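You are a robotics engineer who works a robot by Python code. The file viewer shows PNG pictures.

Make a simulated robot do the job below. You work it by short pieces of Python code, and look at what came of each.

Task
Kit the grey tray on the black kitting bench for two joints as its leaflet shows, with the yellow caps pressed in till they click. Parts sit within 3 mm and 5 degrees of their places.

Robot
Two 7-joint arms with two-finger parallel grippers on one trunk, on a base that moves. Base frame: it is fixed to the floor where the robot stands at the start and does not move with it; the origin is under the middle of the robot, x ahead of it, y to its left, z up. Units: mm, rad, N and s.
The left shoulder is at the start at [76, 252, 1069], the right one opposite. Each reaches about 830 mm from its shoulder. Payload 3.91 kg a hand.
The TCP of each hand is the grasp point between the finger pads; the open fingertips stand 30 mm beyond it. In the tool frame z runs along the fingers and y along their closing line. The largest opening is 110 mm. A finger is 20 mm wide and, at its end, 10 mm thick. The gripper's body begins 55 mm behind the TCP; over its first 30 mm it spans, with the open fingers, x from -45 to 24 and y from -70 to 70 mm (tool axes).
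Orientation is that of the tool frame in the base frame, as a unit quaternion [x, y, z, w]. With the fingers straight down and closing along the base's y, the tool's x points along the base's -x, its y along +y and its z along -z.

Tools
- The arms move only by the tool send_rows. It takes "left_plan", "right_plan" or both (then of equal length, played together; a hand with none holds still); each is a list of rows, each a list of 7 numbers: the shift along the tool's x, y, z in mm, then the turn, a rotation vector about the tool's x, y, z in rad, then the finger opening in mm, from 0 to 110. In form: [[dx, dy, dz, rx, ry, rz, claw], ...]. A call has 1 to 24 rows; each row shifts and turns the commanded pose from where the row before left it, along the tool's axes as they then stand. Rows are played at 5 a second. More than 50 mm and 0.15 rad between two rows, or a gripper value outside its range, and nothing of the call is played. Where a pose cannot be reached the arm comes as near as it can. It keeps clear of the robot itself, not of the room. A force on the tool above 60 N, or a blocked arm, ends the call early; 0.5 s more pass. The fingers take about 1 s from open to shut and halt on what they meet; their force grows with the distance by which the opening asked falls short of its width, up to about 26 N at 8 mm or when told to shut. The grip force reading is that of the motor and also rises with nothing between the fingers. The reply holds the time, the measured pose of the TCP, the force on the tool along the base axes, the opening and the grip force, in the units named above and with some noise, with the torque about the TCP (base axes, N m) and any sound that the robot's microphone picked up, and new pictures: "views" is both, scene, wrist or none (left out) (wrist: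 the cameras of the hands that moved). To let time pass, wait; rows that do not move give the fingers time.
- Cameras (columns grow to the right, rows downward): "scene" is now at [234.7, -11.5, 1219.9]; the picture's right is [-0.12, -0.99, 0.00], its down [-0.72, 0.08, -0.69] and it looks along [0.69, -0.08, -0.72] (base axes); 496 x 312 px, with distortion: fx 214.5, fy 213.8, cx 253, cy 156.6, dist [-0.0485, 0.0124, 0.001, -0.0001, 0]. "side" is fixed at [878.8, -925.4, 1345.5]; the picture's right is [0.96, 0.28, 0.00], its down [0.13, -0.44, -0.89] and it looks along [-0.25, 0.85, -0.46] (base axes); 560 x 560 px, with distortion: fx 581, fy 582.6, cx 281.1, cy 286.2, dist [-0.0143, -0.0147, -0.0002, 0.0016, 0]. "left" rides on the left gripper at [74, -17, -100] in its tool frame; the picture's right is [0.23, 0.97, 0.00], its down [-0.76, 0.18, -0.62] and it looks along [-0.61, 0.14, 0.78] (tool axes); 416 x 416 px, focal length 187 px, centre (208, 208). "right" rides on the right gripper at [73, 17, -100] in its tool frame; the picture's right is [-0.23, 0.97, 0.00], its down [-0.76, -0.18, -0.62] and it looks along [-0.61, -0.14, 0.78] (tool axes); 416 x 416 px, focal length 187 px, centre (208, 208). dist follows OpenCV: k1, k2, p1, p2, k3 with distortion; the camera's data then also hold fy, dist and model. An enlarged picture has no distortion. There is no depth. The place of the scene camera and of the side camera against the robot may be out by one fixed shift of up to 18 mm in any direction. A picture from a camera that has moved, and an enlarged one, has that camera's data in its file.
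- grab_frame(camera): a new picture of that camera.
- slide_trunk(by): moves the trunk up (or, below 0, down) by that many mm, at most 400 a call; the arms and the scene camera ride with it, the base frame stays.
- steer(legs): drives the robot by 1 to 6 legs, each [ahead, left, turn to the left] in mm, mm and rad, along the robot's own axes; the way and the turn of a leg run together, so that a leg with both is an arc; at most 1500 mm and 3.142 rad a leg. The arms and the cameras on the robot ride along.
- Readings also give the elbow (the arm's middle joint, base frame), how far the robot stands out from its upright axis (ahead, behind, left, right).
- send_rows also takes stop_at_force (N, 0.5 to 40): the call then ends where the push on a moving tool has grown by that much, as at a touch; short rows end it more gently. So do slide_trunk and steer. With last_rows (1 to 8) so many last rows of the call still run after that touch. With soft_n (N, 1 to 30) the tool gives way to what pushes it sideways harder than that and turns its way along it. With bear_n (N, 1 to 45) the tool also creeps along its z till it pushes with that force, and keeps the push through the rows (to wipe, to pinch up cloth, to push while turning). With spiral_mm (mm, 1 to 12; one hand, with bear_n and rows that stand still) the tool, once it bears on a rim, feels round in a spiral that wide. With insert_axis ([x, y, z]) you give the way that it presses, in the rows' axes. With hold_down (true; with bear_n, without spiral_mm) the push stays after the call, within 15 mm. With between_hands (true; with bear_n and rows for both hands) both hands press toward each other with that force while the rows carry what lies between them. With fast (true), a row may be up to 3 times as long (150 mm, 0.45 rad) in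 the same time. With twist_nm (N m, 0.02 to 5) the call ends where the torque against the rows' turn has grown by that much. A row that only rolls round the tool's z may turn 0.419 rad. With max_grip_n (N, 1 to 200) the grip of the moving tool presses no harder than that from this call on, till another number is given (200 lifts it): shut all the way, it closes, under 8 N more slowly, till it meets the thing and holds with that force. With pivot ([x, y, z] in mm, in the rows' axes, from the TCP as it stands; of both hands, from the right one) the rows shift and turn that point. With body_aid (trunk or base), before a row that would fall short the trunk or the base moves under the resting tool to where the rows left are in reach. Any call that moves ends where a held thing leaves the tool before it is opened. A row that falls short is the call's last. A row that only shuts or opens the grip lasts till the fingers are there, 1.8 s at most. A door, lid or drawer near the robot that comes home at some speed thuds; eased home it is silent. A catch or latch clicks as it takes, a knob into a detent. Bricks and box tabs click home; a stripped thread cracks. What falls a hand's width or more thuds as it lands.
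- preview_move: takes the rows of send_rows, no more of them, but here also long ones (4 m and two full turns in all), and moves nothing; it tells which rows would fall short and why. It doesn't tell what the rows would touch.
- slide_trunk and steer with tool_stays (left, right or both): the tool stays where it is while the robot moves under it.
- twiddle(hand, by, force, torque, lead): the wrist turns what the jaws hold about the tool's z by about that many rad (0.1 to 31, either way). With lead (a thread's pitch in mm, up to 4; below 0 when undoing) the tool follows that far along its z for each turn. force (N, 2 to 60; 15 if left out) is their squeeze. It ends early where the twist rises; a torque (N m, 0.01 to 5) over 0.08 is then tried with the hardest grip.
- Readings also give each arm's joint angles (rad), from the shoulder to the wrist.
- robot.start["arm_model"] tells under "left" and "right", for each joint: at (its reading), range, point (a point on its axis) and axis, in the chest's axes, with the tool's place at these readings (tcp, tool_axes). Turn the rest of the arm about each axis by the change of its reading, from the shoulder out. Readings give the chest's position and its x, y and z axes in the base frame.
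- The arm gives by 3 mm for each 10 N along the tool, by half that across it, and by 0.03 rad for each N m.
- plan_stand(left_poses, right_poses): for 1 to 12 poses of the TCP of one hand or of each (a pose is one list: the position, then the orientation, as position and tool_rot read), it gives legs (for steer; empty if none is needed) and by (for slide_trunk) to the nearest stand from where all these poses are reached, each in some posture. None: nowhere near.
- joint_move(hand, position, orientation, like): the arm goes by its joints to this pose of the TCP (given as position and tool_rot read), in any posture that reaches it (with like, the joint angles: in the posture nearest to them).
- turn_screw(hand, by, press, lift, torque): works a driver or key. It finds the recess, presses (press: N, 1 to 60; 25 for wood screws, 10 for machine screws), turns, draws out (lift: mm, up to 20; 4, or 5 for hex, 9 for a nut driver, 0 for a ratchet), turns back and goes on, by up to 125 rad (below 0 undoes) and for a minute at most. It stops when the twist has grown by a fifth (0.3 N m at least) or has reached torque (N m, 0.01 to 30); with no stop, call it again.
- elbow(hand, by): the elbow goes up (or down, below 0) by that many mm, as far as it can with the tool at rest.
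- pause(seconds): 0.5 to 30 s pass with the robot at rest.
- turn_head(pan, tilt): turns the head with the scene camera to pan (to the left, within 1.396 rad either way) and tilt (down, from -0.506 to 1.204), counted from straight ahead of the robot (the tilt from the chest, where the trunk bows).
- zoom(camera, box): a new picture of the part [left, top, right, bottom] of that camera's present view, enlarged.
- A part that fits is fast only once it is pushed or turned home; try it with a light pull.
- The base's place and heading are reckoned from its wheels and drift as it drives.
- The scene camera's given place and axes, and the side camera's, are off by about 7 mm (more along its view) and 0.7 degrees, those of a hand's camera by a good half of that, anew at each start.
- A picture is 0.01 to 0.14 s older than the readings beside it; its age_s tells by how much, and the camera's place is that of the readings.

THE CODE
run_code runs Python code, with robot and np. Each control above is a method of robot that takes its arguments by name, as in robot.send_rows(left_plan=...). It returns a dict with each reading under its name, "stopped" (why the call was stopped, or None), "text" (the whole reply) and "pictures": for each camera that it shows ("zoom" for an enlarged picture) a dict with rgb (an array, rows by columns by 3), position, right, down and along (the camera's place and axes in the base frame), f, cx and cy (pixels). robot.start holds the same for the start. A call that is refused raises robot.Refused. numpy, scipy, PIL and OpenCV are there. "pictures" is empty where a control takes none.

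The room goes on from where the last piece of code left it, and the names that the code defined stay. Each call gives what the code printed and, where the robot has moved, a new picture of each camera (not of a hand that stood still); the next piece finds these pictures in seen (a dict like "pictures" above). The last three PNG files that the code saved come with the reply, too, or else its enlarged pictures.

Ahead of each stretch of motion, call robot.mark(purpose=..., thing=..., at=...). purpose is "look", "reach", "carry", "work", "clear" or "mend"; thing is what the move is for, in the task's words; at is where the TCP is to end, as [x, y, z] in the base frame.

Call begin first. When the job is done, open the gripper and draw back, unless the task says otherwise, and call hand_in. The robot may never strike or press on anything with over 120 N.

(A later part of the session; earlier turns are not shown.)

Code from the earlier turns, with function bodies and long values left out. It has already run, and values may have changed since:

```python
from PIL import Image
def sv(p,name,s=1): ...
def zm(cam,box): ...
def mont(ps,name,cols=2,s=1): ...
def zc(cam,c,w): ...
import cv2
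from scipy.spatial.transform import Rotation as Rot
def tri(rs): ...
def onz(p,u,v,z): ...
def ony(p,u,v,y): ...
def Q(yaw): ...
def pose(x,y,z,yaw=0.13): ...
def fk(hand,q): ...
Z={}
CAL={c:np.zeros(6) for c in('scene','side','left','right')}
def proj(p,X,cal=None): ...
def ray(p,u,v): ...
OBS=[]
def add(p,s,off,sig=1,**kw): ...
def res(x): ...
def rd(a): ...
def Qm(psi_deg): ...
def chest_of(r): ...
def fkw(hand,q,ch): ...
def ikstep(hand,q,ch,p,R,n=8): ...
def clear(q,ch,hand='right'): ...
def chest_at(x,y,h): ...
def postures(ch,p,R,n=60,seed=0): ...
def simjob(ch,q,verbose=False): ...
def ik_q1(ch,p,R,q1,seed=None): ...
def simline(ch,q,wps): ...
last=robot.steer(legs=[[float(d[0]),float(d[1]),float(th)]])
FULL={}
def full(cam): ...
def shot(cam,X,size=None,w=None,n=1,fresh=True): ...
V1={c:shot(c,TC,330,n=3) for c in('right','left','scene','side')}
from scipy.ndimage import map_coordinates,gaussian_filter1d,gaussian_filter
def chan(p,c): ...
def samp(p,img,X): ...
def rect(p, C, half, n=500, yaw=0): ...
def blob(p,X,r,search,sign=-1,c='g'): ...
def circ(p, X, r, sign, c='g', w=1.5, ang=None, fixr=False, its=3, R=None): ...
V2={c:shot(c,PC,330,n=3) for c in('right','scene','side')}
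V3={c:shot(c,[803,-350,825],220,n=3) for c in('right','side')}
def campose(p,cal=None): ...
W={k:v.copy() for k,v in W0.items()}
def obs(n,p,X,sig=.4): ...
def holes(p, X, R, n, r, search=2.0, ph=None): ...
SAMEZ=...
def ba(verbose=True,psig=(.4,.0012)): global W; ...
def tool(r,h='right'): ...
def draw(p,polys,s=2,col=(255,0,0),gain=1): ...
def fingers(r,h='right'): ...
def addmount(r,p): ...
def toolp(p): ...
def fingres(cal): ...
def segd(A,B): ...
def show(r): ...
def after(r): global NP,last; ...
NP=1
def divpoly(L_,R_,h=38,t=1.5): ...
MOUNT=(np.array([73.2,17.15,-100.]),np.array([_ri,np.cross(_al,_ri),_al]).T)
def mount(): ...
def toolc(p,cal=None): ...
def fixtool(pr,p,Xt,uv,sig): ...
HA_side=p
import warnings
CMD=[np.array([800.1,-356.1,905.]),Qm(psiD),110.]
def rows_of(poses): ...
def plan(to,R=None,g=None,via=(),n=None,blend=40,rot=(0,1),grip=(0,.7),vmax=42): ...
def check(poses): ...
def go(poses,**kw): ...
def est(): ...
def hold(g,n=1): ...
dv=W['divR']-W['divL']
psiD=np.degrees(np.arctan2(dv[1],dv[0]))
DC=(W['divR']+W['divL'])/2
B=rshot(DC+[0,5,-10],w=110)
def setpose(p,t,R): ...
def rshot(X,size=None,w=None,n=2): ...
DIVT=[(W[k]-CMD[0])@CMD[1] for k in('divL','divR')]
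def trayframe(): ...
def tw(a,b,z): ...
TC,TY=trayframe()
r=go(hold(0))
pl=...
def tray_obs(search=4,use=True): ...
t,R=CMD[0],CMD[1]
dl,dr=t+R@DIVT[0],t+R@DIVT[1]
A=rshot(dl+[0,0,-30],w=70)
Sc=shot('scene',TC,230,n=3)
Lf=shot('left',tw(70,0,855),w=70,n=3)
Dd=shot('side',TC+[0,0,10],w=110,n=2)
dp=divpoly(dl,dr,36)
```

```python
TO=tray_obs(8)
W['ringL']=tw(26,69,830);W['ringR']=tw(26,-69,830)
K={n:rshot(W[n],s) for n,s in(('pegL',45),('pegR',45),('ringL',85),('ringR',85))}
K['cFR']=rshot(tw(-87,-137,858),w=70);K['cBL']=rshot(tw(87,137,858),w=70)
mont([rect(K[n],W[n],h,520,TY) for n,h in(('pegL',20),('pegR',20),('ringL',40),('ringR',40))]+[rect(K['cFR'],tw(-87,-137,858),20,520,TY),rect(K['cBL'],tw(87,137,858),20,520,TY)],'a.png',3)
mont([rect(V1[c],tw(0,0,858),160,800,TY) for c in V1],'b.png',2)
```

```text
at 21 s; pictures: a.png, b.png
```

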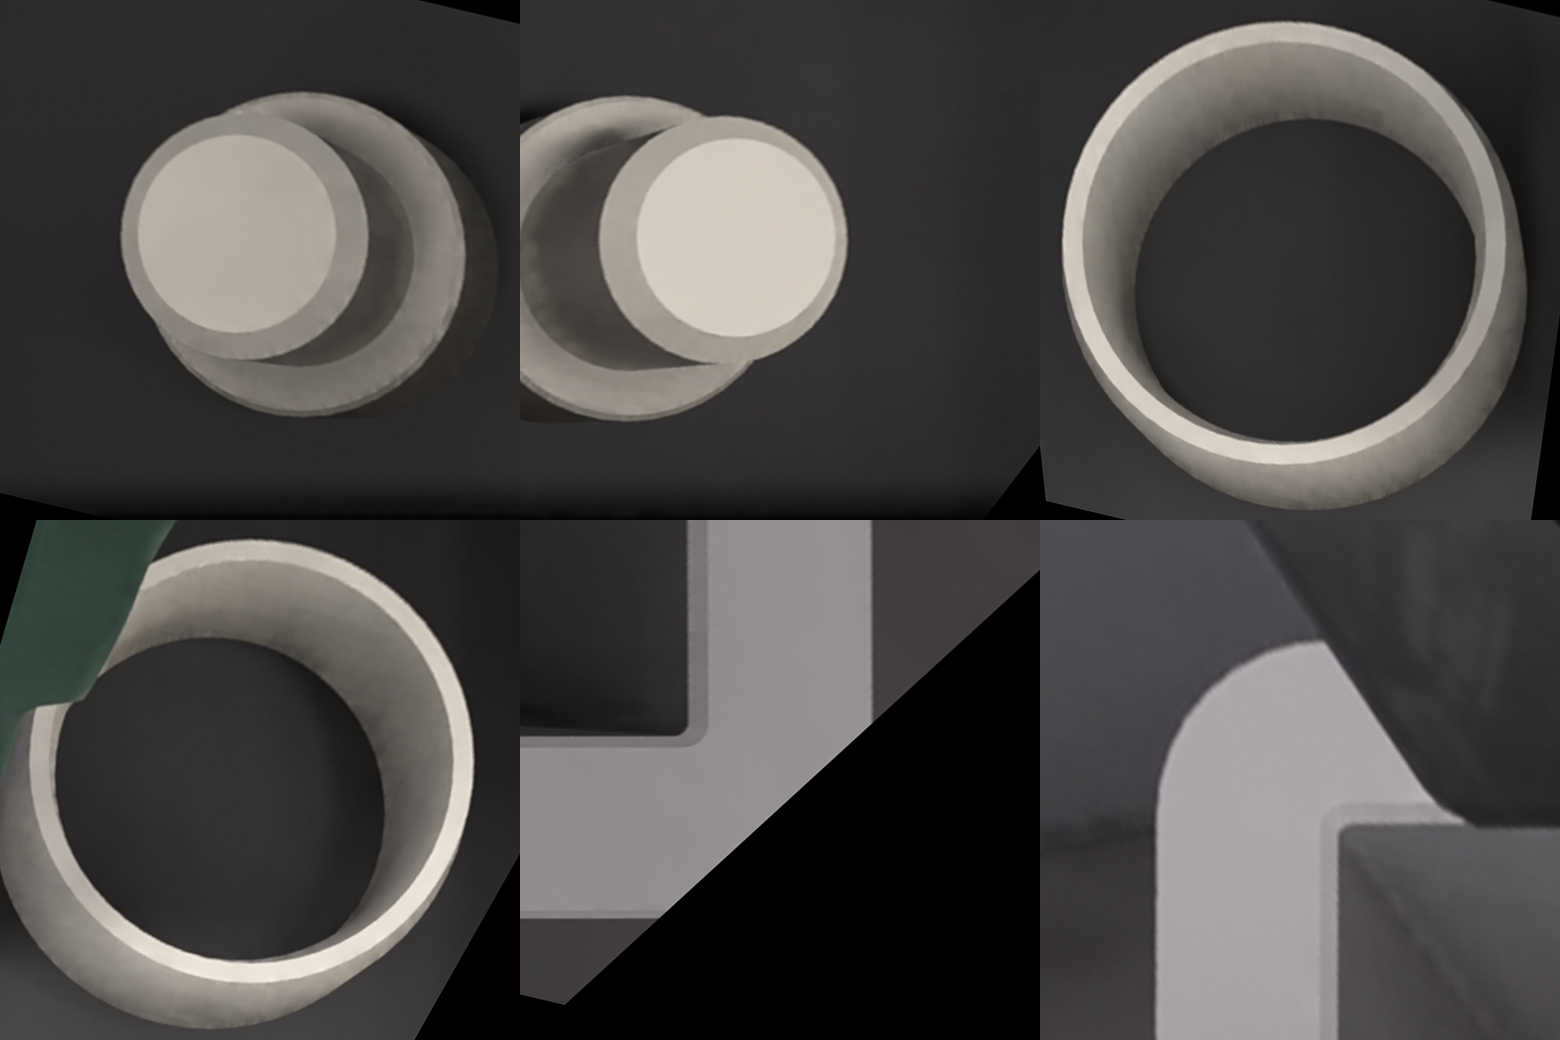

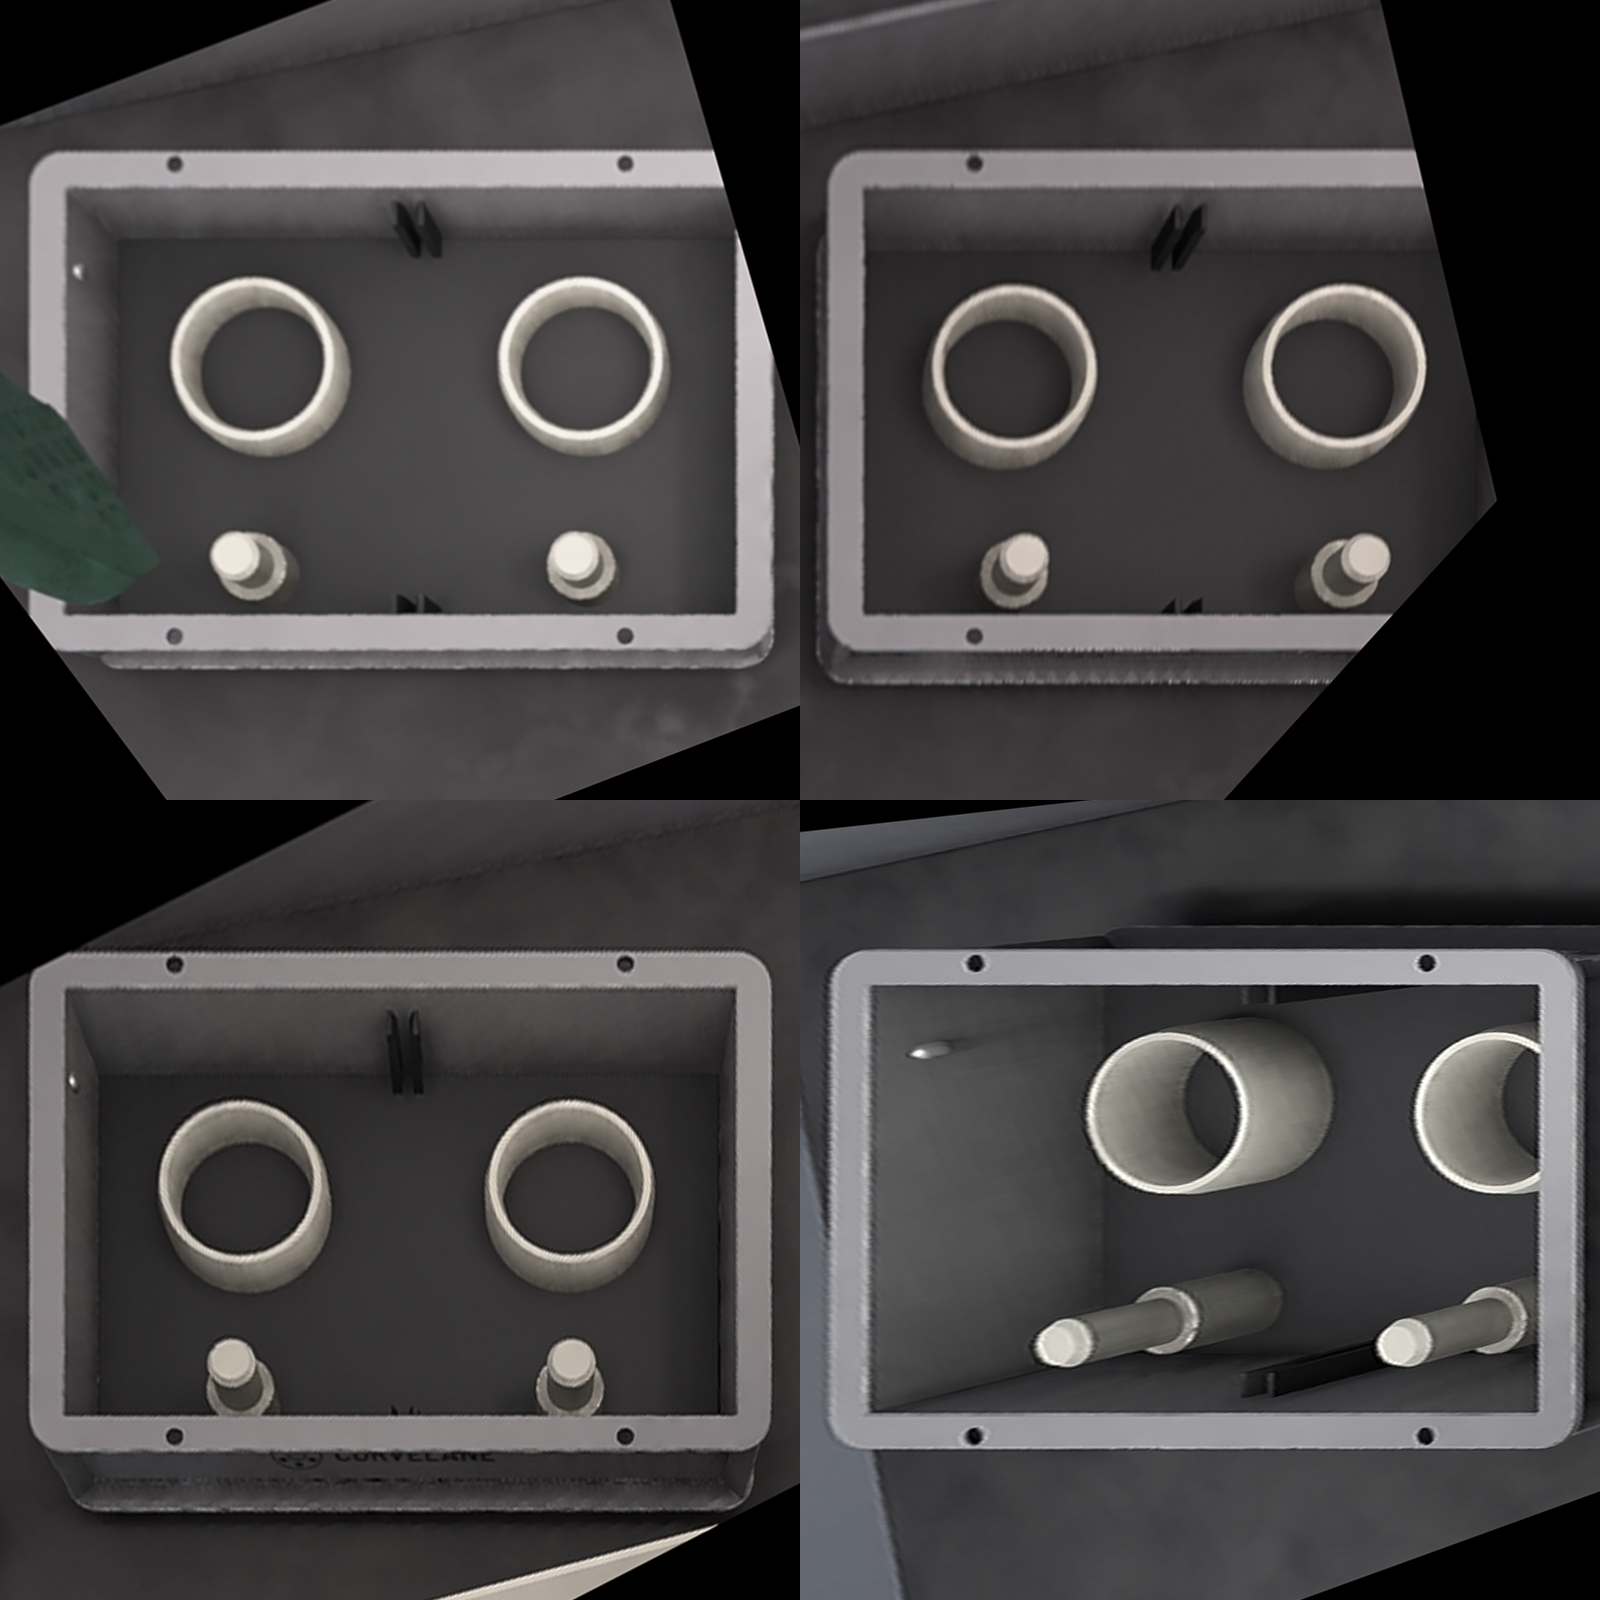

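```python
OBS[:]=[o for o in OBS if o[0] not in('pegL','pegR')]
off=np.array([2,1.5,0])
for n in('pegL','pegR'):
    o=circ(K[n],W[n]+off,7.6,-1,w=.8);print(n,o);obs(n,K[n],o[0],.6)
for n in('ringL','ringR'):
    o=circ(K[n],W[n]+off,30.7,+1,w=2);print(n,o);obs(n,K[n],o[0],.6)
p=rshot(W['hFR'],w=70);o=circ(p,W['hFR']+off,3,+1,w=1);print(o);obs('hFR',p,o[0],.8)
for c in V1:
    p=V1[c]
    for n in('ringL','ringR'):
        o=circ(p,W[n],30.7,+1,w=2.5);print(c,n,o);obs(n,p,o[0],.5)
    for n in('pegL','pegR'):
        o=circ(p,W[n],7.7,-1,w=1.2,fixr=True);print(c,n,o);obs(n,p,o[0],.8)
SAMEZ.append(('ringL','ringR'))
fixtool(A,Dd,DIVT[0]*[1,0,1],np.array([957-840,1099-840])/1.5,1.2)
fixtool(A,Dd,DIVT[1]*[1,0,1],np.array([1582-840,1194-840])/1.5,1.2)
fixtool(A,Sc,DIVT[0]*[1,0,1],np.array([352,1183-840])/1.68,1.2)
sol=ba(psig=(1.2,.003))
def psi_of(R): return np.degrees(np.arctan2(-R[1,0],-R[0,0]))
t,R=toolc(A);TC,TY=trayframe();print(t,psi_of(R),R[:,2]*1000,TC,TY)
def intray(X):
    c,y=trayframe();return Rot.from_euler('z',-rd(y)).apply(np.array(X)-[c[0],c[1],0])
for n in('pegL','pegR','ringL','ringR'): print(n,intray(W[n]))
print('tcp in tray',intray(t))
Ar=rshot(tw(-80,0,850),w=70)
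polys=[[tw(-85.5,-20,858),tw(-85.5,20,858)],[tw(-85.5,2,848),tw(-76,2,848),tw(-76,2,816)],[tw(-85.5,-2,848),tw(-76,-2,848),tw(-76,-2,816)]]
dl,dr=t+R@(DIVT[0]*[1,0,1]),t+R@(DIVT[1]*[1,0,1])
B=rshot(t+R@[20,0,15],w=90)
mont([draw(Ar,polys+divpoly(dl,dr,36),gain=2),draw(B,divpoly(dl,dr,36),gain=2)],'a.png',2)
```

```text
pegL (array([750.34, 272.08, 852.9 ]), np.float64(7.606044634415178), 0.0012940620046713036, 120)
pegR (array([733.05, 136.31, 852.84]), np.float64(8.047550230438286), 0.14832766137672238, 79)
ringL (array([837.66, 261.92, 830.  ]), np.float64(30.99162188820845), 0.05052657378798031, 114)
ringR (array([819.98, 123.84, 830.  ]), np.float64(30.96145202951857), 0.028388610982602813, 86)
(array([697.31, 120.4 , 857.95]), np.float64(3.4225951797036376), 0.0233333286063635, 120)
right ringL (array([836.73, 261.28, 830.  ]), np.float64(30.65535268340573), 0.11044078769423393, 102)
right ringR (array([819.08, 123.73, 830.  ]), np.float64(30.62770435994115), 0.11630367829733501, 106)
right pegL (array([749.03, 271.66, 852.9 ]), 7.7, 0.23461591754101985, 58)
right pegR (array([731.23, 134.51, 852.84]), 7.7, 0.14081591525973458, 92)
left ringL (array([837.04, 257.72, 830.  ]), np.float64(30.77020555135554), 0.1471613247077297, 86)
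left ringR (array([819.32, 119.43, 830.  ]), np.float64(30.87905177494575), 0.16208536886771086, 89)
left pegL (array([749.24, 270.21, 852.9 ]), 7.7, 0.22761679602378582, 72)
left pegR (array([731.29, 132.96, 852.84]), 7.7, 0.191799823525729, 68)
scene ringL (array([838.18, 260.  , 830.  ]), np.float64(30.882163556157682), 0.11765311336912276, 86)
scene ringR (array([820.46, 122.56, 830.  ]), np.float64(30.908343569804646), 0.12005785707626693, 98)
scene pegL (array([748.9 , 270.84, 852.9 ]), 7.7, 0.2020094515974611, 64)
scene pegR (array([731.45, 134.26, 852.84]), 7.7, 0.22496630579182586, 71)
side ringL (array([834.31, 261.49, 830.  ]), np.float64(29.044656525119745), 0.5354830575937033, 30)
side ringR (array([816.9 , 123.41, 830.  ]), np.float64(30.88154927131599), 0.5491356060429631, 33)
side pegL (array([748.41, 272.49, 852.9 ]), 7.7, 0.20777476637094683, 54)
side pegR (array([730.82, 135.81, 852.84]), 7.7, 0.17588819713007453, 57)
rms 0.66 max 2.8
scene [ 3.02 -6.78  5.09] [-0.2  -0.7   0.59] +- [1.56 2.08 1.39]
scene0 [ 2.71 -6.41  3.82] [-0.03 -0.76  0.7 ] +- [2.07 1.76 1.26]
side [-2.09 13.39  0.54] [-0.31  0.25 -0.14] +- [2.73 1.34 1.74]
left [ 0.96 -0.83 -1.54] [-0.01  0.44  0.07] +- [1.6  1.21 1.07]
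right [ 1.71  3.59 -7.77] [0.39 0.13 0.16] +- [0.35 0.43 0.32]
T [ 2.25  3.05 -0.07] [-0.    0.   -0.74] +- [1.01 2.25 0.29]
left_0 [-0.22 -0.11 -0.25] [ 0.19 -0.12  0.  ] +- [0.97 0.9  0.83]
left_1 [-1.04 -0.61  0.37] [-0.01  0.03 -0.  ] +- [1.16 1.1  1.05]
right_0 [ 0.22 -0.57  0.11] [0.1  0.05 0.  ] +- [1.06 1.11 1.04]
right_1 [0.18 0.27 0.29] [0.03 0.12 0.14] +- [0.93 0.97 0.76]
right_2 [ 0.26 -0.6  -1.47] [0.05 0.02 0.04] +- [0.81 0.83 0.76]
right_3 [-0.2   0.34 -0.41] [-0.02 -0.02  0.01] +- [0.81 0.78 0.8 ]
right_5 [-1.   -0.17 -1.21] [ 0.08 -0.09 -0.01] +- [0.85 0.84 0.68]
{'BL': [371.5, 309.1, 807.0], 'BR': [427.5, -107.0, 805.3], 'TL': [521.0, 328.7, 1064.6], 'TR': [576.1, -87.0, 1064.7], 'bear1': [949.0, -204.8, 811.6], 'bear2': [720.4, 412.2, 811.4], 'capA': [651.6, -393.3, 824.6], 'capB': [867.7, -241.0, 824.7], 'divL': [790.7, -272.7, 840.7], 'divR': [804.1, -440.2, 840.1], 'eA1': [498.9, -161.9, 829.8], 'eA2': [560.1, -248.3, 829.9], 'eB1': [693.7, -108.1, 829.8], 'eB2': [798.5, -96.3, 829.6], 'gearA': [526.5, -430.1, 828.6], 'gearB': [879.5, -68.3, 828.7], 'hBL': [906.0, 273.3, 857.6], 'hBR': [882.9, 94.2, 857.7], 'hFL': [718.5, 297.5, 857.9], 'hFR': [695.4, 118.7, 857.7], 'pegL': [749.0, 271.5, 853.5], 'pegR': [731.5, 135.3, 853.5], 'ringL': [835.7, 260.9, 831.6], 'ringR': [818.1, 123.3, 831.5], 'tabFL': [341.0, 466.2, 799.8]}
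[798.75 193.97 912.74] -7.430110078534378 [   -1.72    -0.78 -1000.  ] [800.7  195.92 857.76] -7.382300307478855
pegL [-61.    68.31 853.53]
pegR [-60.87 -69.01 853.54]
ringL [ 26.39  68.91 831.57]
ringR [ 26.58 -69.8  831.52]
tcp in tray [ -1.69  -2.18 912.74]
at 21 s; pictures: a.png
```

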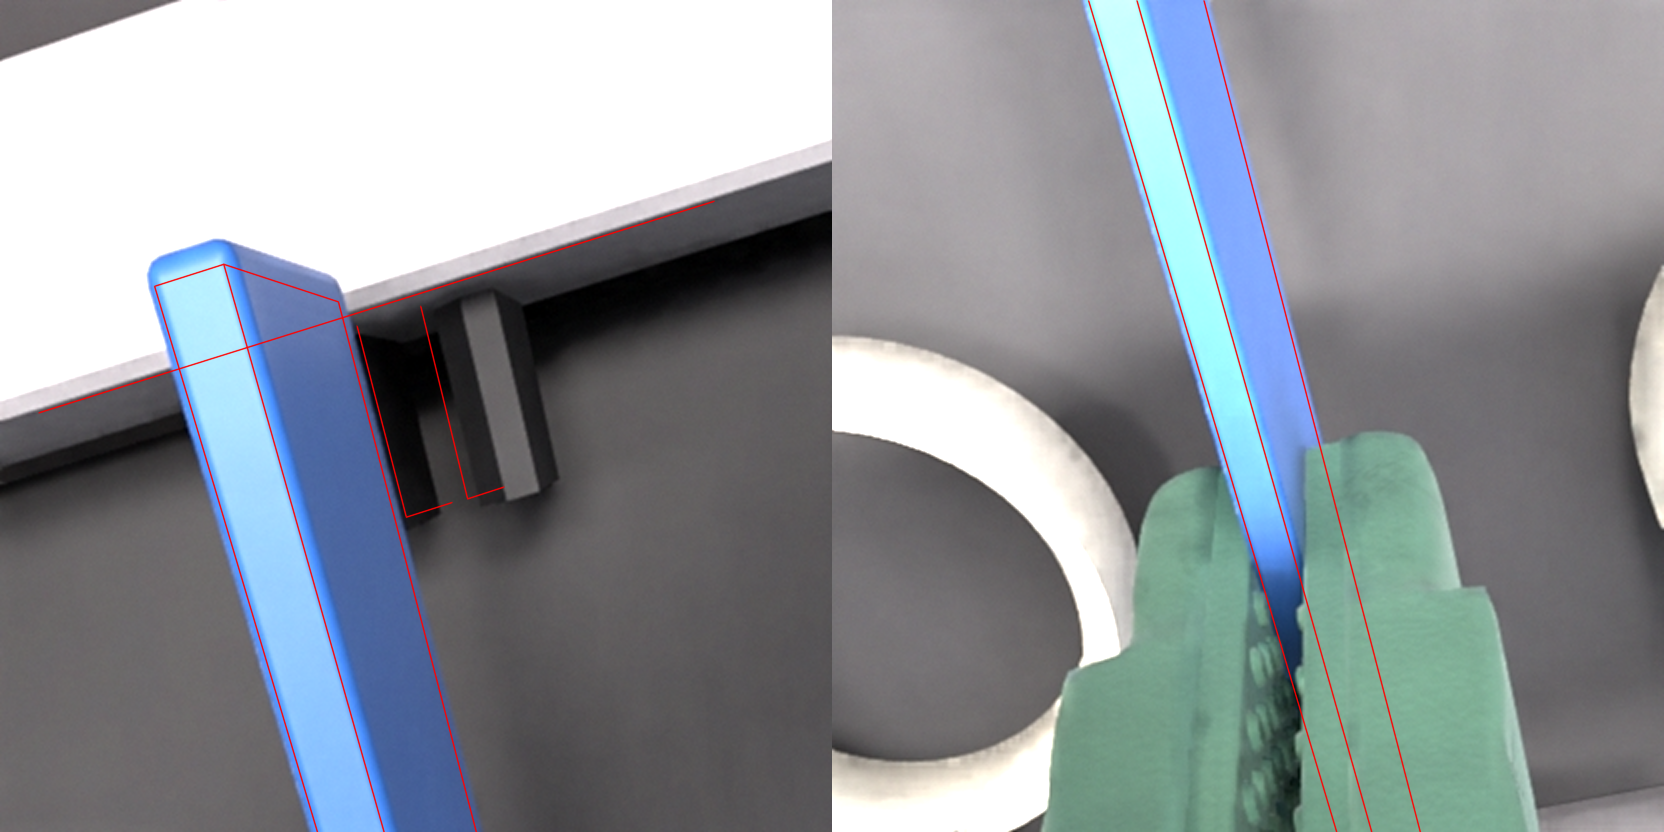

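```python
def tdir(a,b,z=0): return Rot.from_euler('z',rd(trayframe()[1])).apply([a,b,z])
p1=CMD[0]+tdir(2.35,1.85,-2)
pl=[(p1,CMD[1],0.)]+[(p1+[0,0,-dz],CMD[1],0.) for dz in np.arange(4,53,4)]
go(pl,stop_at_force=6)
Ar=rshot(tw(-78,0,848),w=90);Sc=shot('scene',TC,230,n=2);Dd=shot('side',TC,w=110,n=2);Lf=shot('left',tw(40,0,850),w=80,n=2)
mont([draw(Ar,[],gain=1.5),draw(Lf,[],gain=1.5),draw(Sc,[],1.68,gain=1.5),draw(Dd,divpoly(tw(-84.5,0,850),tw(84.5,0,850),36),1.5)],'a.png',2)
```

```text
t 24.2 tcp [803.4 196.6 867. ] psi -7.57 zaxis [0.002, -0.0, -1.0] F [-0.6, 0.9, 0.0] T [-0.01, -0.03, 0.0] grip 2.7 25.8
  q [ 1.61  0.55 -1.87  1.34  1.5  -1.16  1.44] elbow [699.5, -63.9, 1179.2] chest [239.5, 151.0, 1246.3] fk [802.56 197.77 866.66] clr 137 stopped stopped in row 14 (right hand): the force on the tool changed by as much as was asked; the commanded pose now lies on the row's line, as far along as the tool got
  >> right joints allow a turn about the tool's z of: [1.571, -4.363]
  >> stopped in row 14 (right hand): the force on the tool changed by as much as was asked; the commanded pose now lies on the row's line, as far along as the tool got
  from cam [802.73 196.16 864.94]
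  CMD reset [802.9  196.84 866.2 ]
at 24 s; pictures: scene, right, side, a.png
```

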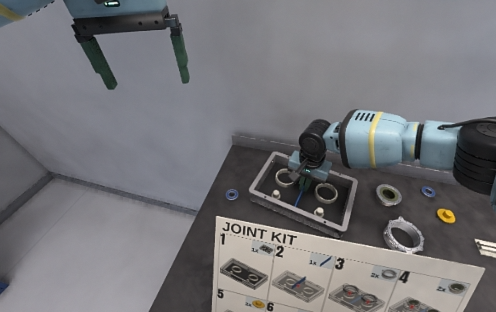

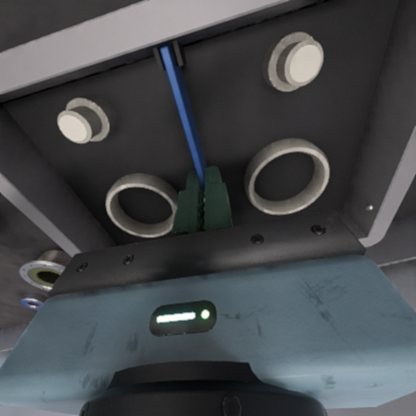

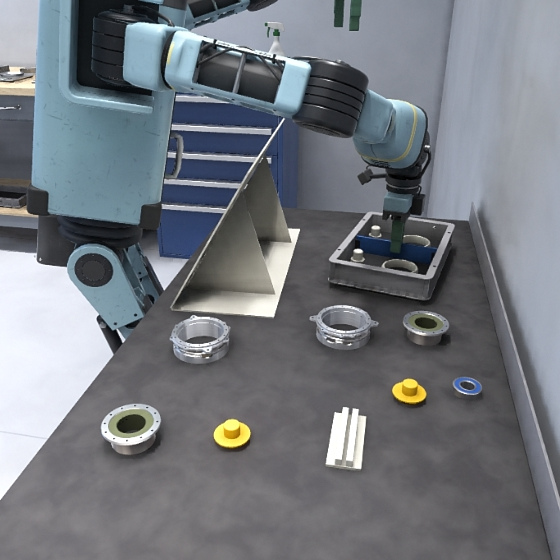

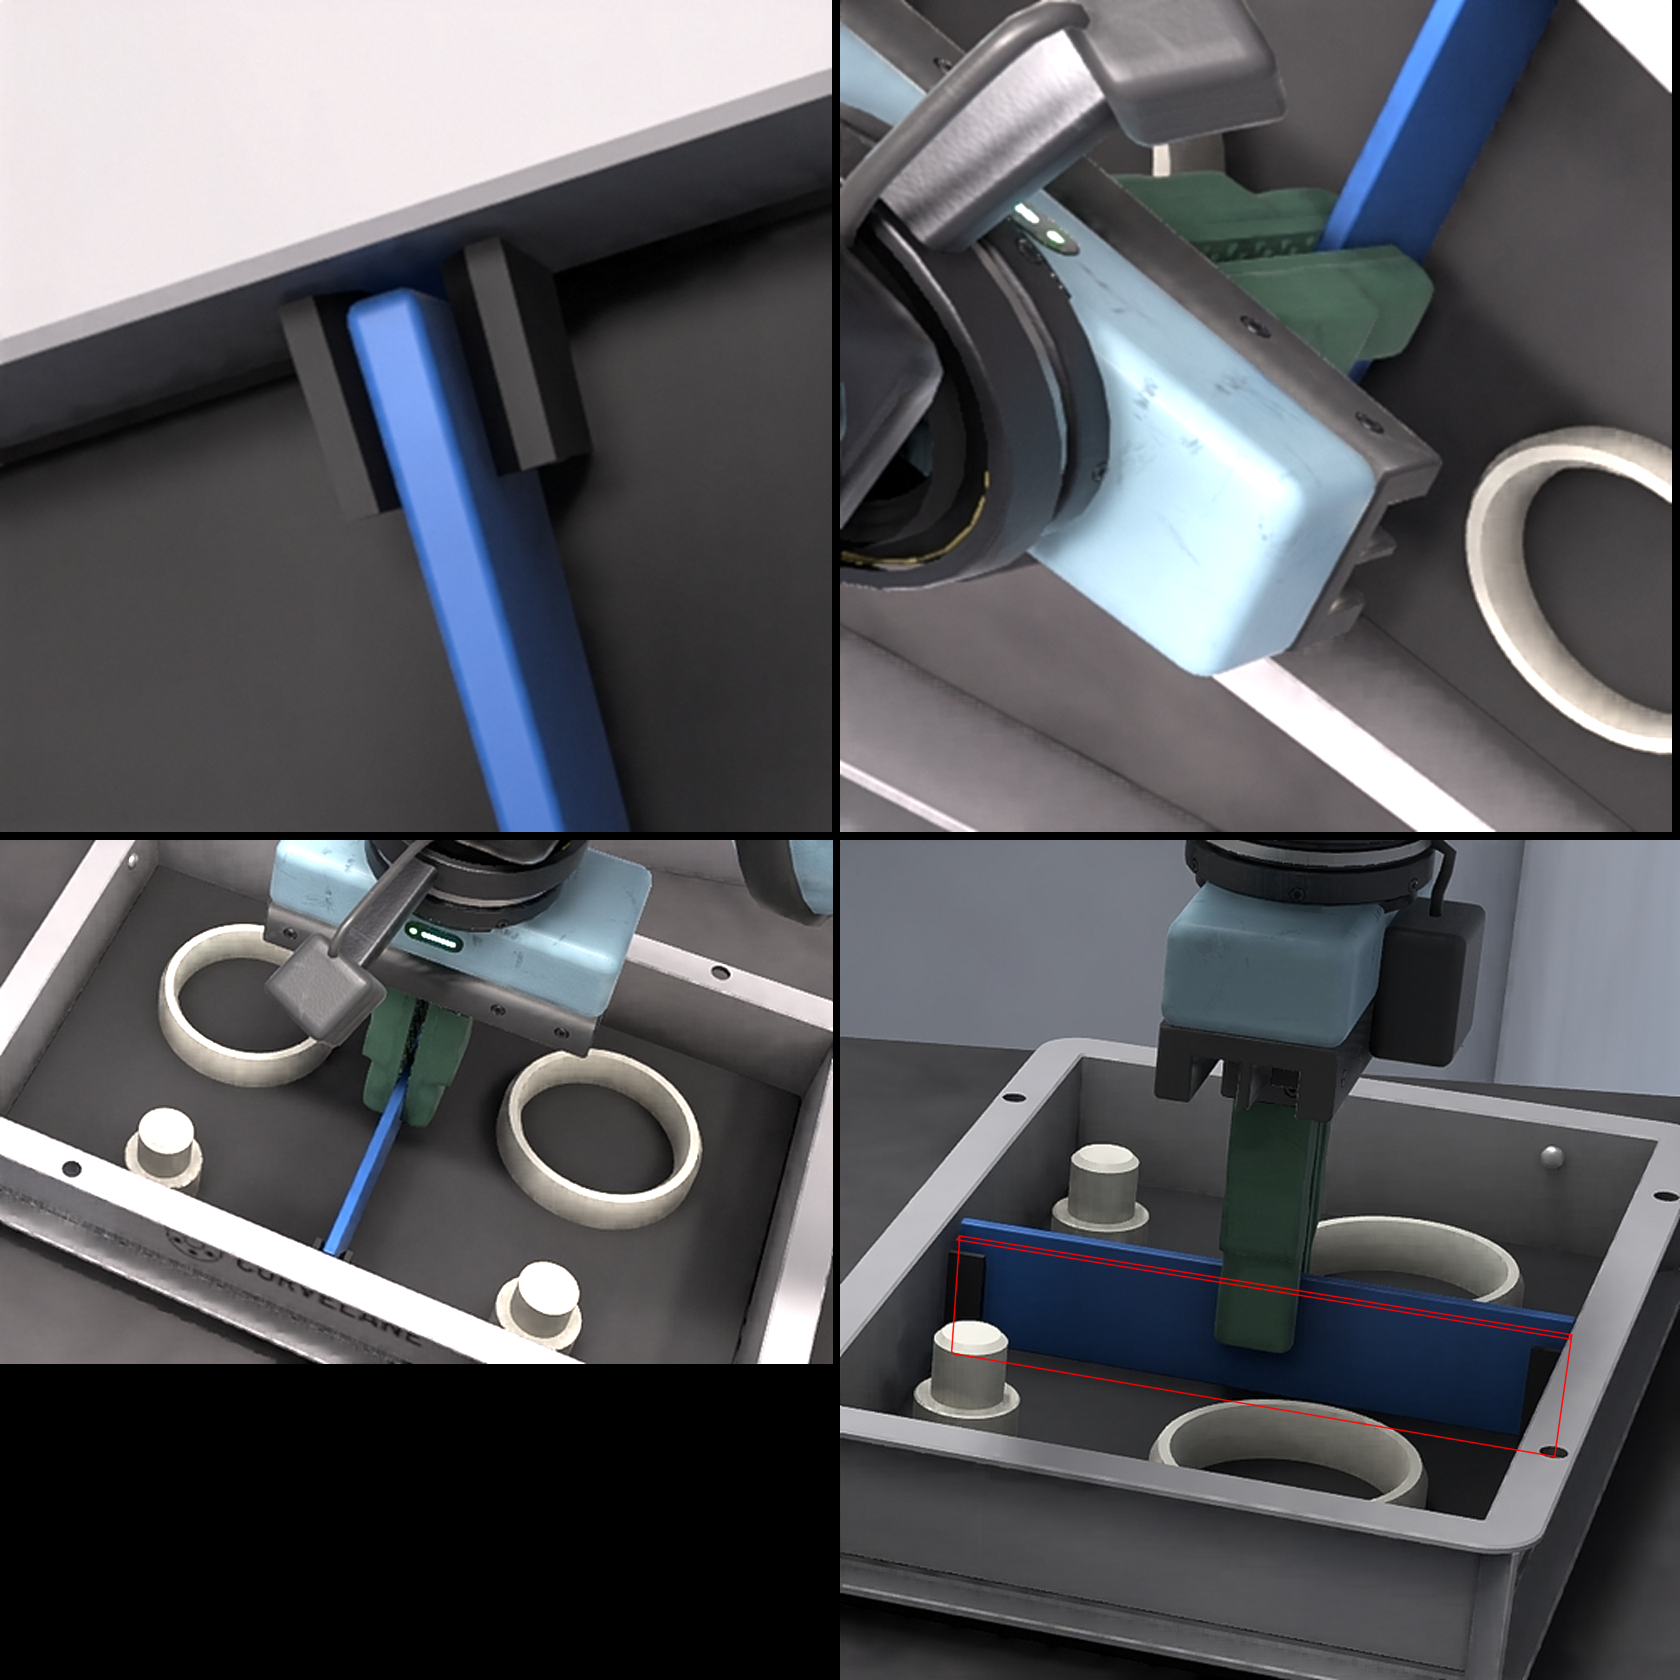

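```python
def circle(C,r,z=None,R=np.eye(3),n=91):
    a=np.linspace(0,2*np.pi,n);C=np.array(C,float)
    if z is not None: C=np.r_[C[:2],z]
    return C+r*np.c_[np.cos(a),np.sin(a),0*a]@R.T
def zscan(p,C,r,angs,z0,z1,c='g'):
    zs=np.arange(z0,z1,.1);a=rd(np.array(angs,float))
    X=np.stack([np.c_[C[0]+r*np.cos(a),C[1]+r*np.sin(a),z+0*a] for z in zs])
    I=np.nanmean(samp(p,chan(p,c),X),1);G=gaussian_filter1d(I,2,order=1)
    from scipy.signal import find_peaks
    k=find_peaks(np.abs(G),height=np.abs(G).max()*.15)[0]
    return [(round(float(zs[i]),1),round(float(G[i]),1)) for i in k]
print('ring inside',zscan(K['ringL'],W['ringL'],30.7,range(0,50,2),808,835))
print('ring inside side cam',zscan(V1['side'],W['ringL'],30.7,range(75,110,2),808,835))
print('peg base',zscan(V1['side'],W['pegL'],13.5,range(-100,-70,2),808,842))
print('peg',zscan(V1['side'],W['pegL'],9.6,range(-100,-70,2),830,856))
Ds=shot('side',TC,w=94,n=4)
for a in(-60,-40,60):
    zs=np.arange(810,862,.1);X=np.stack([[tw(a+d,-2.1,z) for d in range(-5,6)] for z in zs]);I=samp(Ds,chan(Ds,'b'),X).mean(1);G=gaussian_filter1d(I,3,order=1);print(a,zs[G.argmax()],zs[G.argmin()])
Image.fromarray(draw(Ds,[],2.5,gain=2.2)).save('a.png')
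```

```text
ring inside [(813.5, 3.4), (831.7, 5.5)]
ring inside side cam [(808.6, -14.7), (818.6, 3.0), (834.5, 7.7)]
peg base [(819.5, 1.9), (835.0, 11.7), (835.9, -6.3), (837.4, -4.7)]
peg [(833.3, 11.6), (834.3, -5.7), (835.8, -4.2), (850.5, -2.0), (851.8, 10.9), (852.7, -2.4), (854.6, 3.2)]
-60 855.5000000000103 857.2000000000107
-40 855.5000000000103 857.1000000000107
60 819.9000000000023 856.8000000000106
at 24 s; pictures: a.png
```

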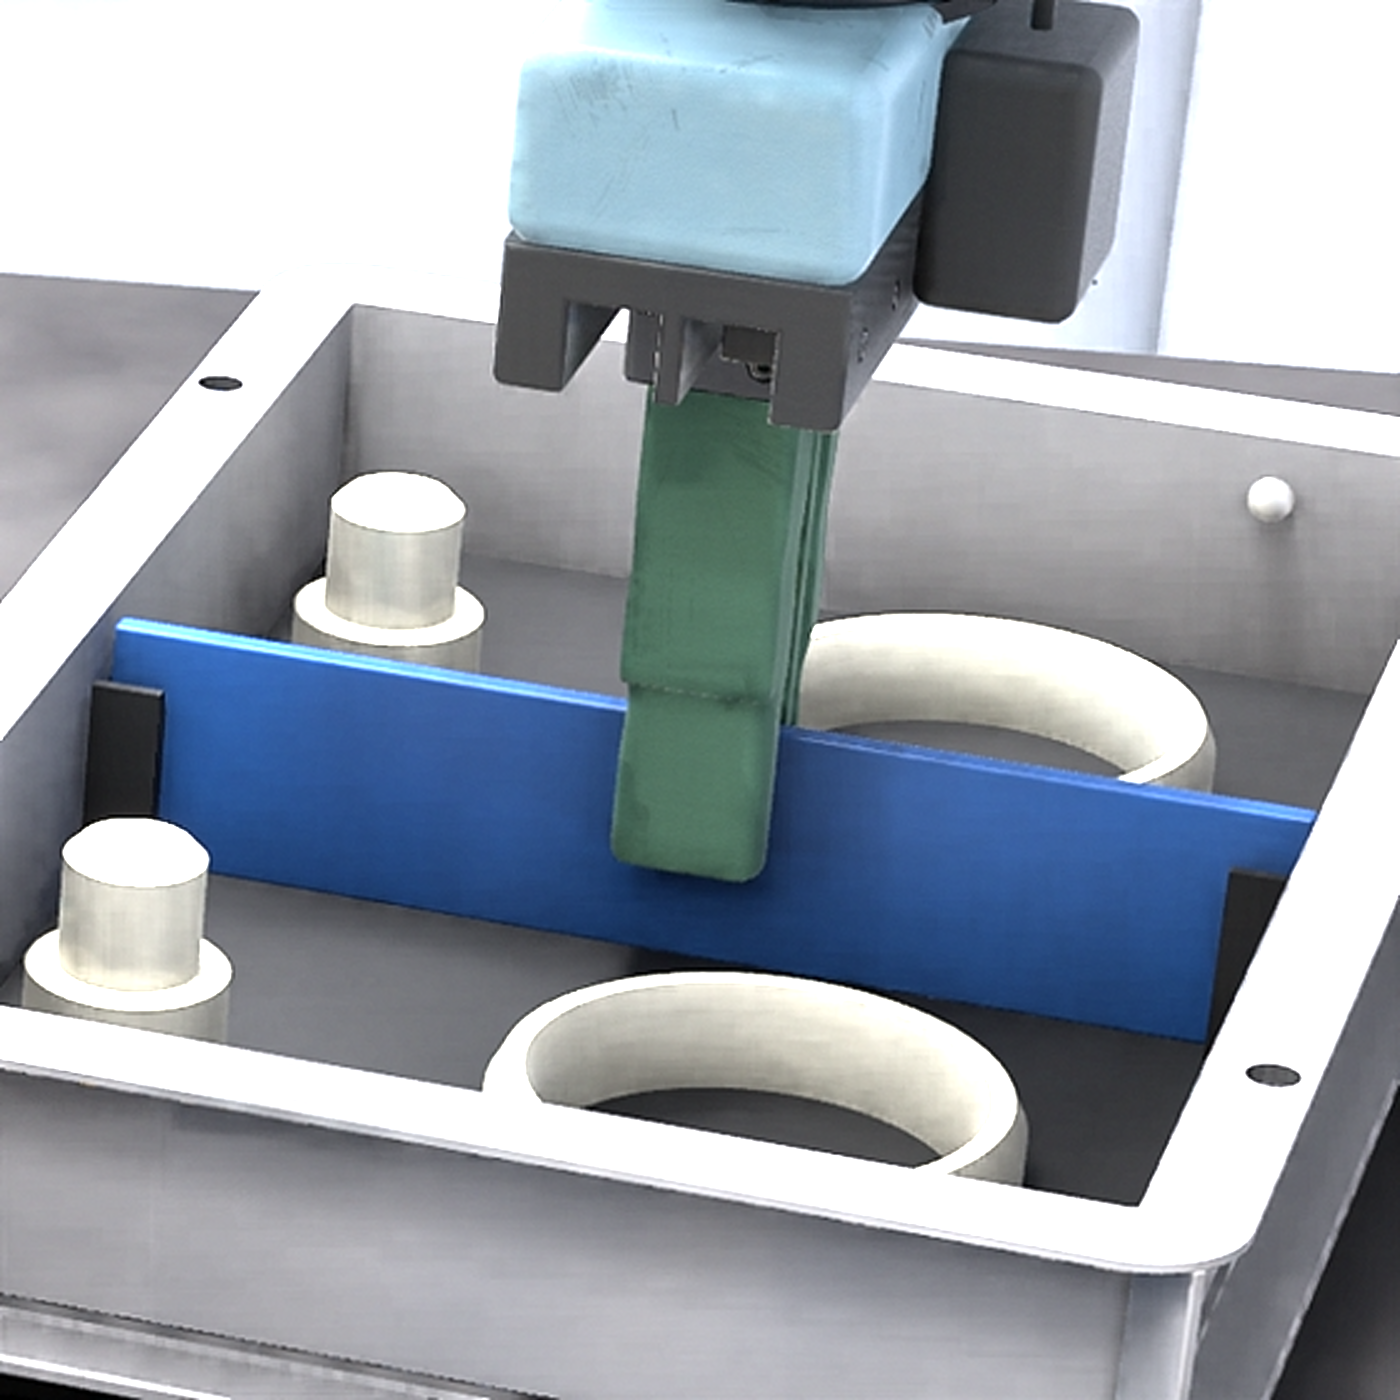

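```python
CMD[0]=np.r_[p1[:2],865.2];CMD[1]=pl[0][1].copy()
OBS[:]=[o for o in OBS if not(o[0] in('ringL','ringR') and o[1] is V1['side'])]
for n in('ringL','ringR'):
    o=circ(V1['side'],np.r_[W[n][:2],834.5],30.7,+1,w=1.5);print(o);obs(n,V1['side'],o[0],.5)
sol=ba(False,psig=(1.2,.003))
for n in('pegL','pegR','ringL','ringR'): print(n,intray(W[n]))
print(CAL['right'],CAL['right_5'])
for n in('ringL','ringR'):
    print(circ(K[n],W[n],30.5,+1,w=1),circ(K[n],W[n],33.5,-1,w=1,ang=range(-30,60,2)))
def hinfo(k):
    e1,e2=W['e%s1'%k],W['e%s2'%k];d=e2-e1
    return (e1+e2)/2,np.degrees(np.arctan2(d[1],d[0]))+(90 if k=='A' else -90),np.linalg.norm(d)
print(hinfo('A'),hinfo('B'))
cB,yB,_=hinfo('B');cA,yA,_=hinfo('A')
ims=[rect(V2['right'],cB,65,780,yB),rect(Z['parts_l'],cA,65,780,yA),rect(HA_side,cA,65,780,yA),rect(V2['scene'],cB,65,780,yB)]
for im in ims:
    for a in(68,23):
        for s in(0,180):
            u=np.array([np.cos(rd(a+s)),-np.sin(rd(a+s))]);v=np.array([-u[1],u[0]])
            cv2.polylines(im,[(390+6*np.array([45.3*u+10*v,45.3*u-10*v,55.3*u-10*v,55.3*u+10*v])).astype(np.int32)],True,(255,0,0))
    cv2.circle(im,(390,390),270,(0,255,0))
mont(ims,'a.png',2)
```

```text
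(array([835.43, 260.87, 834.5 ]), np.float64(30.776781610702557), 0.19825792663977282, 74)
(array([817.71, 124.17, 834.5 ]), np.float64(30.73854507427339), 0.1453665444459844, 68)
rms 0.54 max 2.7
pegL [-60.8   68.54 853.78]
pegR [-60.74 -69.07 853.81]
ringL [ 25.8   68.59 834.53]
ringR [ 25.8  -68.91 834.55]
[ 1.59  3.32 -8.15  0.    0.    0.  ] [-1.32  0.03 -1.64 -0.   -0.    0.  ]
(array([835.21, 260.33, 834.53]), np.float64(30.618399867433894), 0.04501728353488765, 114) (array([835.27, 260.35, 834.53]), np.float64(33.59812923600045), 0.025115136766430624, 45)
(array([817.57, 124.08, 834.55]), np.float64(30.618465228390146), 0.02406355823837103, 88) (array([817.56, 124.15, 834.55]), np.float64(33.74765412361744), 0.032104671286926845, 26)
(array([ 529.66, -205.02,  830.  ]), np.float64(35.33571805124928), np.float64(105.80466679613578)) (array([ 746.28, -102.11,  829.84]), np.float64(-83.60002804277049), np.float64(105.38574034350094))
at 24 s; pictures: a.png
```

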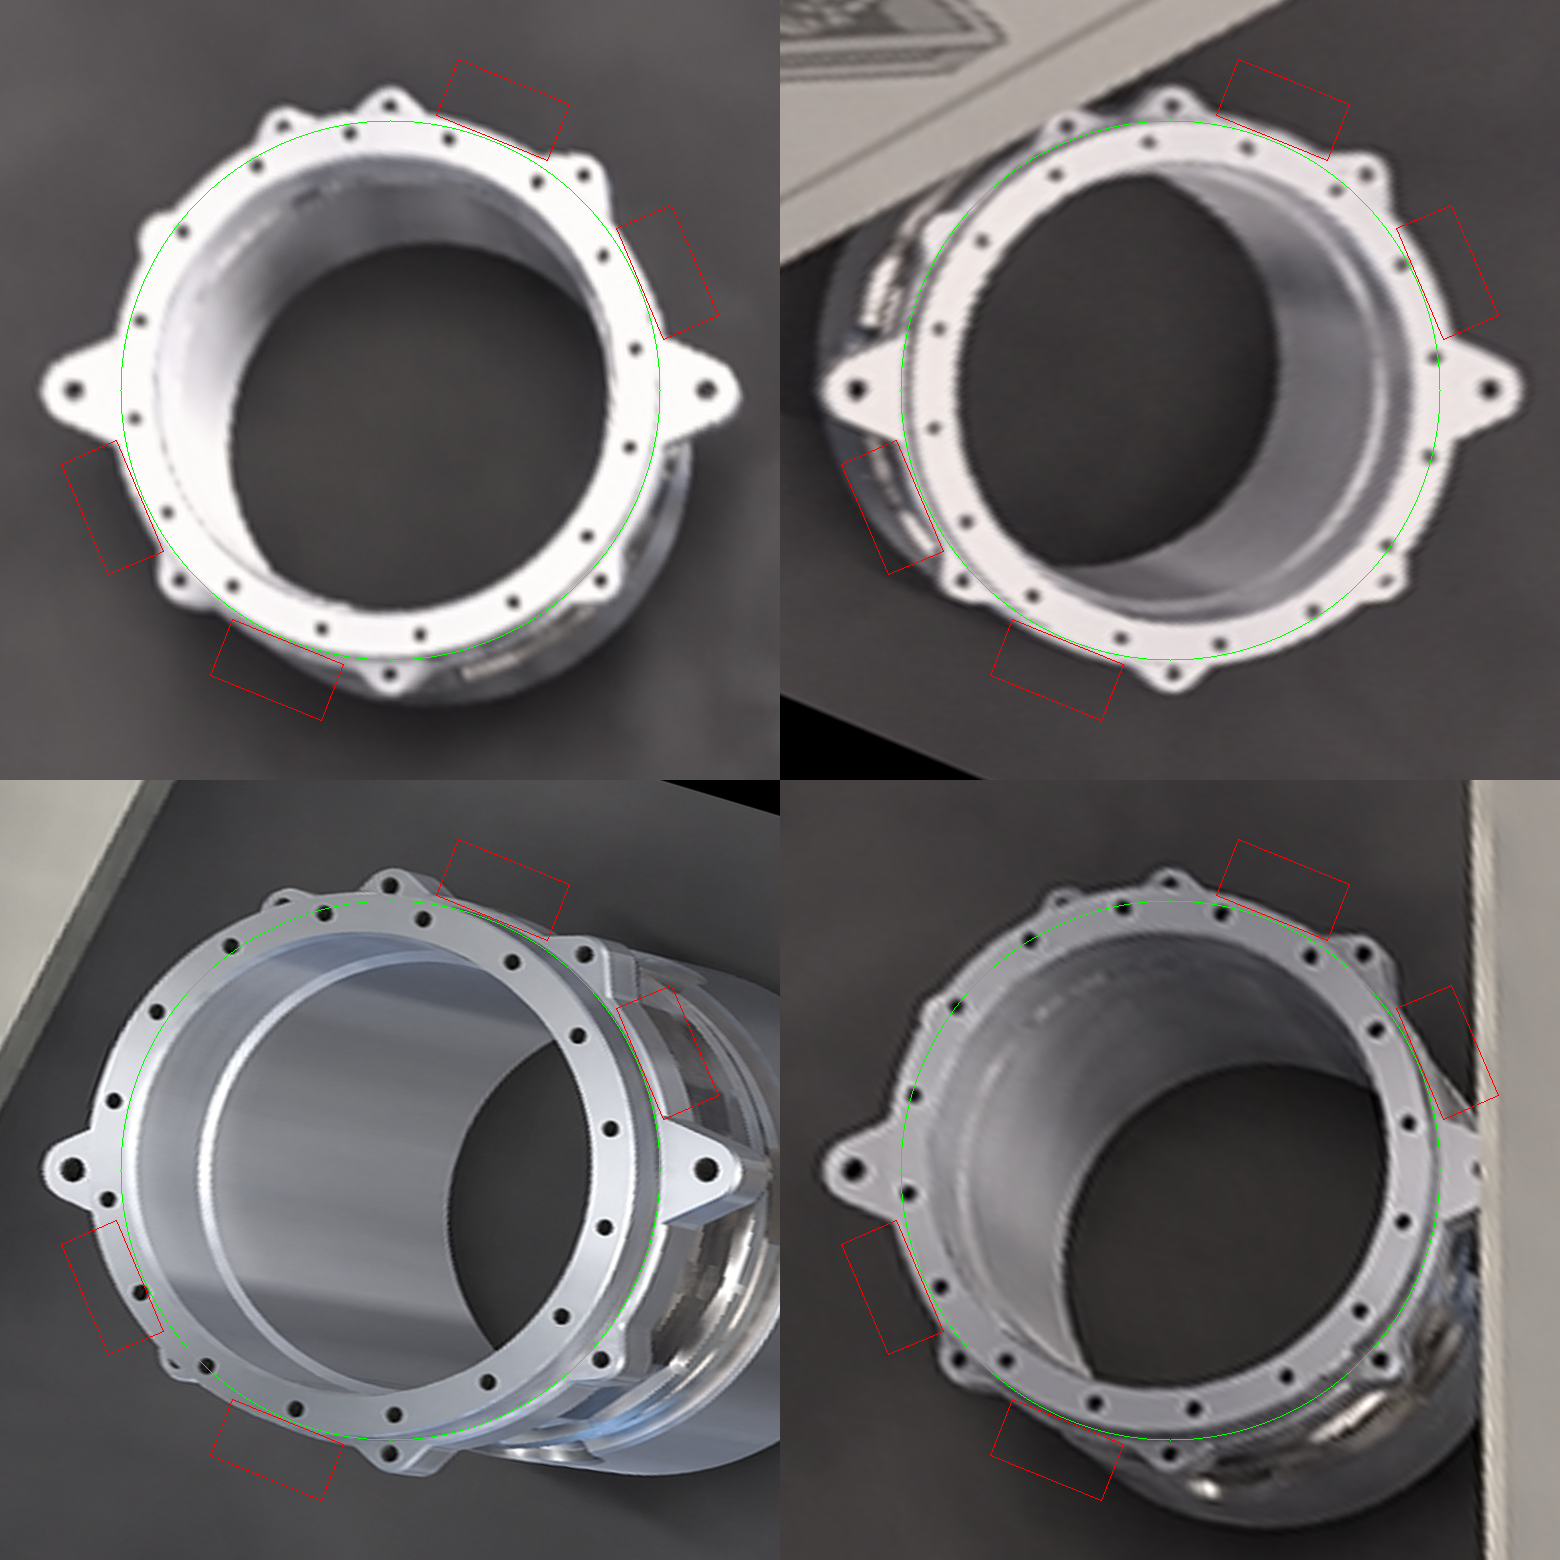

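```python
psiB=yB+23
pl0=hold(16);CMD[2]=16.
pl=pl0+plan([cB[0],cB[1],885],psiB,110,via=[CMD[0]+[0,0,60],[cB[0]+8,cB[1]+45,918]],blend=[35,50],rot=(.12,.95),grip=(.15,.8))
txt=check(pl)
if 'every row' in txt:
    robot.mark(purpose='clear',thing='blue divider',at=[float(a) for a in CMD[0]])
    go(pl[:1])
    robot.mark(purpose='reach',thing='first housing',at=[746,-102,839])
    go(pl[1:])
    H=rshot(cB,135)
    Image.fromarray(rect(H,cB,65,780,yB)).save('a.png')
    Ds=shot('side',TC,w=110,n=2);Sc=shot('scene',TC,230,n=2)
    mont([draw(Ds,[],1.5,gain=1.5),draw(Sc,[],1.68,gain=1.8)],'b.png',2)
```

```text
12 rows; arm clr 137 hand clr 170 err 0.1 [ 1.67  1.42 -1.98  1.94  1.35 -1.1   2.1 ] every row is in reach
t 24.7 tcp [803.4 196.6 867. ] psi -7.57 zaxis [0.002, -0.0, -1.0] F [-0.8, -0.4, -0.9] T [0.0, 0.0, 0.03] grip 15.8 0.3
  q [ 1.61  0.55 -1.87  1.35  1.5  -1.16  1.44] elbow [699.5, -63.9, 1179.2] chest [239.6, 151.0, 1246.3] fk [802.11 198.3  866.76] clr 138 stopped None
  >> right_mean force: [0.03, -0.05, -0.45]
  >> right joints allow a turn about the tool's z of: [1.571, -4.363]
  from cam [802.64 196.19 865.03]
t 27.4 tcp [ 745.5 -102.2  884.8] psi -60.26 zaxis [0.003, 0.001, -1.0] F [-0.7, -0.2, 0.1] T [0.02, -0.03, 0.03] grip 109.7 0.0
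  q [ 1.62  1.42 -1.93  1.94  1.34 -1.1   2.1 ] elbow [581.5, -323.0, 1221.4] chest [239.3, 151.0, 1246.8] fk [ 745.87 -101.82  885.81] clr 153 stopped None
  >> right joints allow a turn about the tool's z of: [0.873, -5.061]
  from cam [ 745.19 -104.29  884.39]
at 27 s; pictures: scene, right, side, a.png, b.png
```

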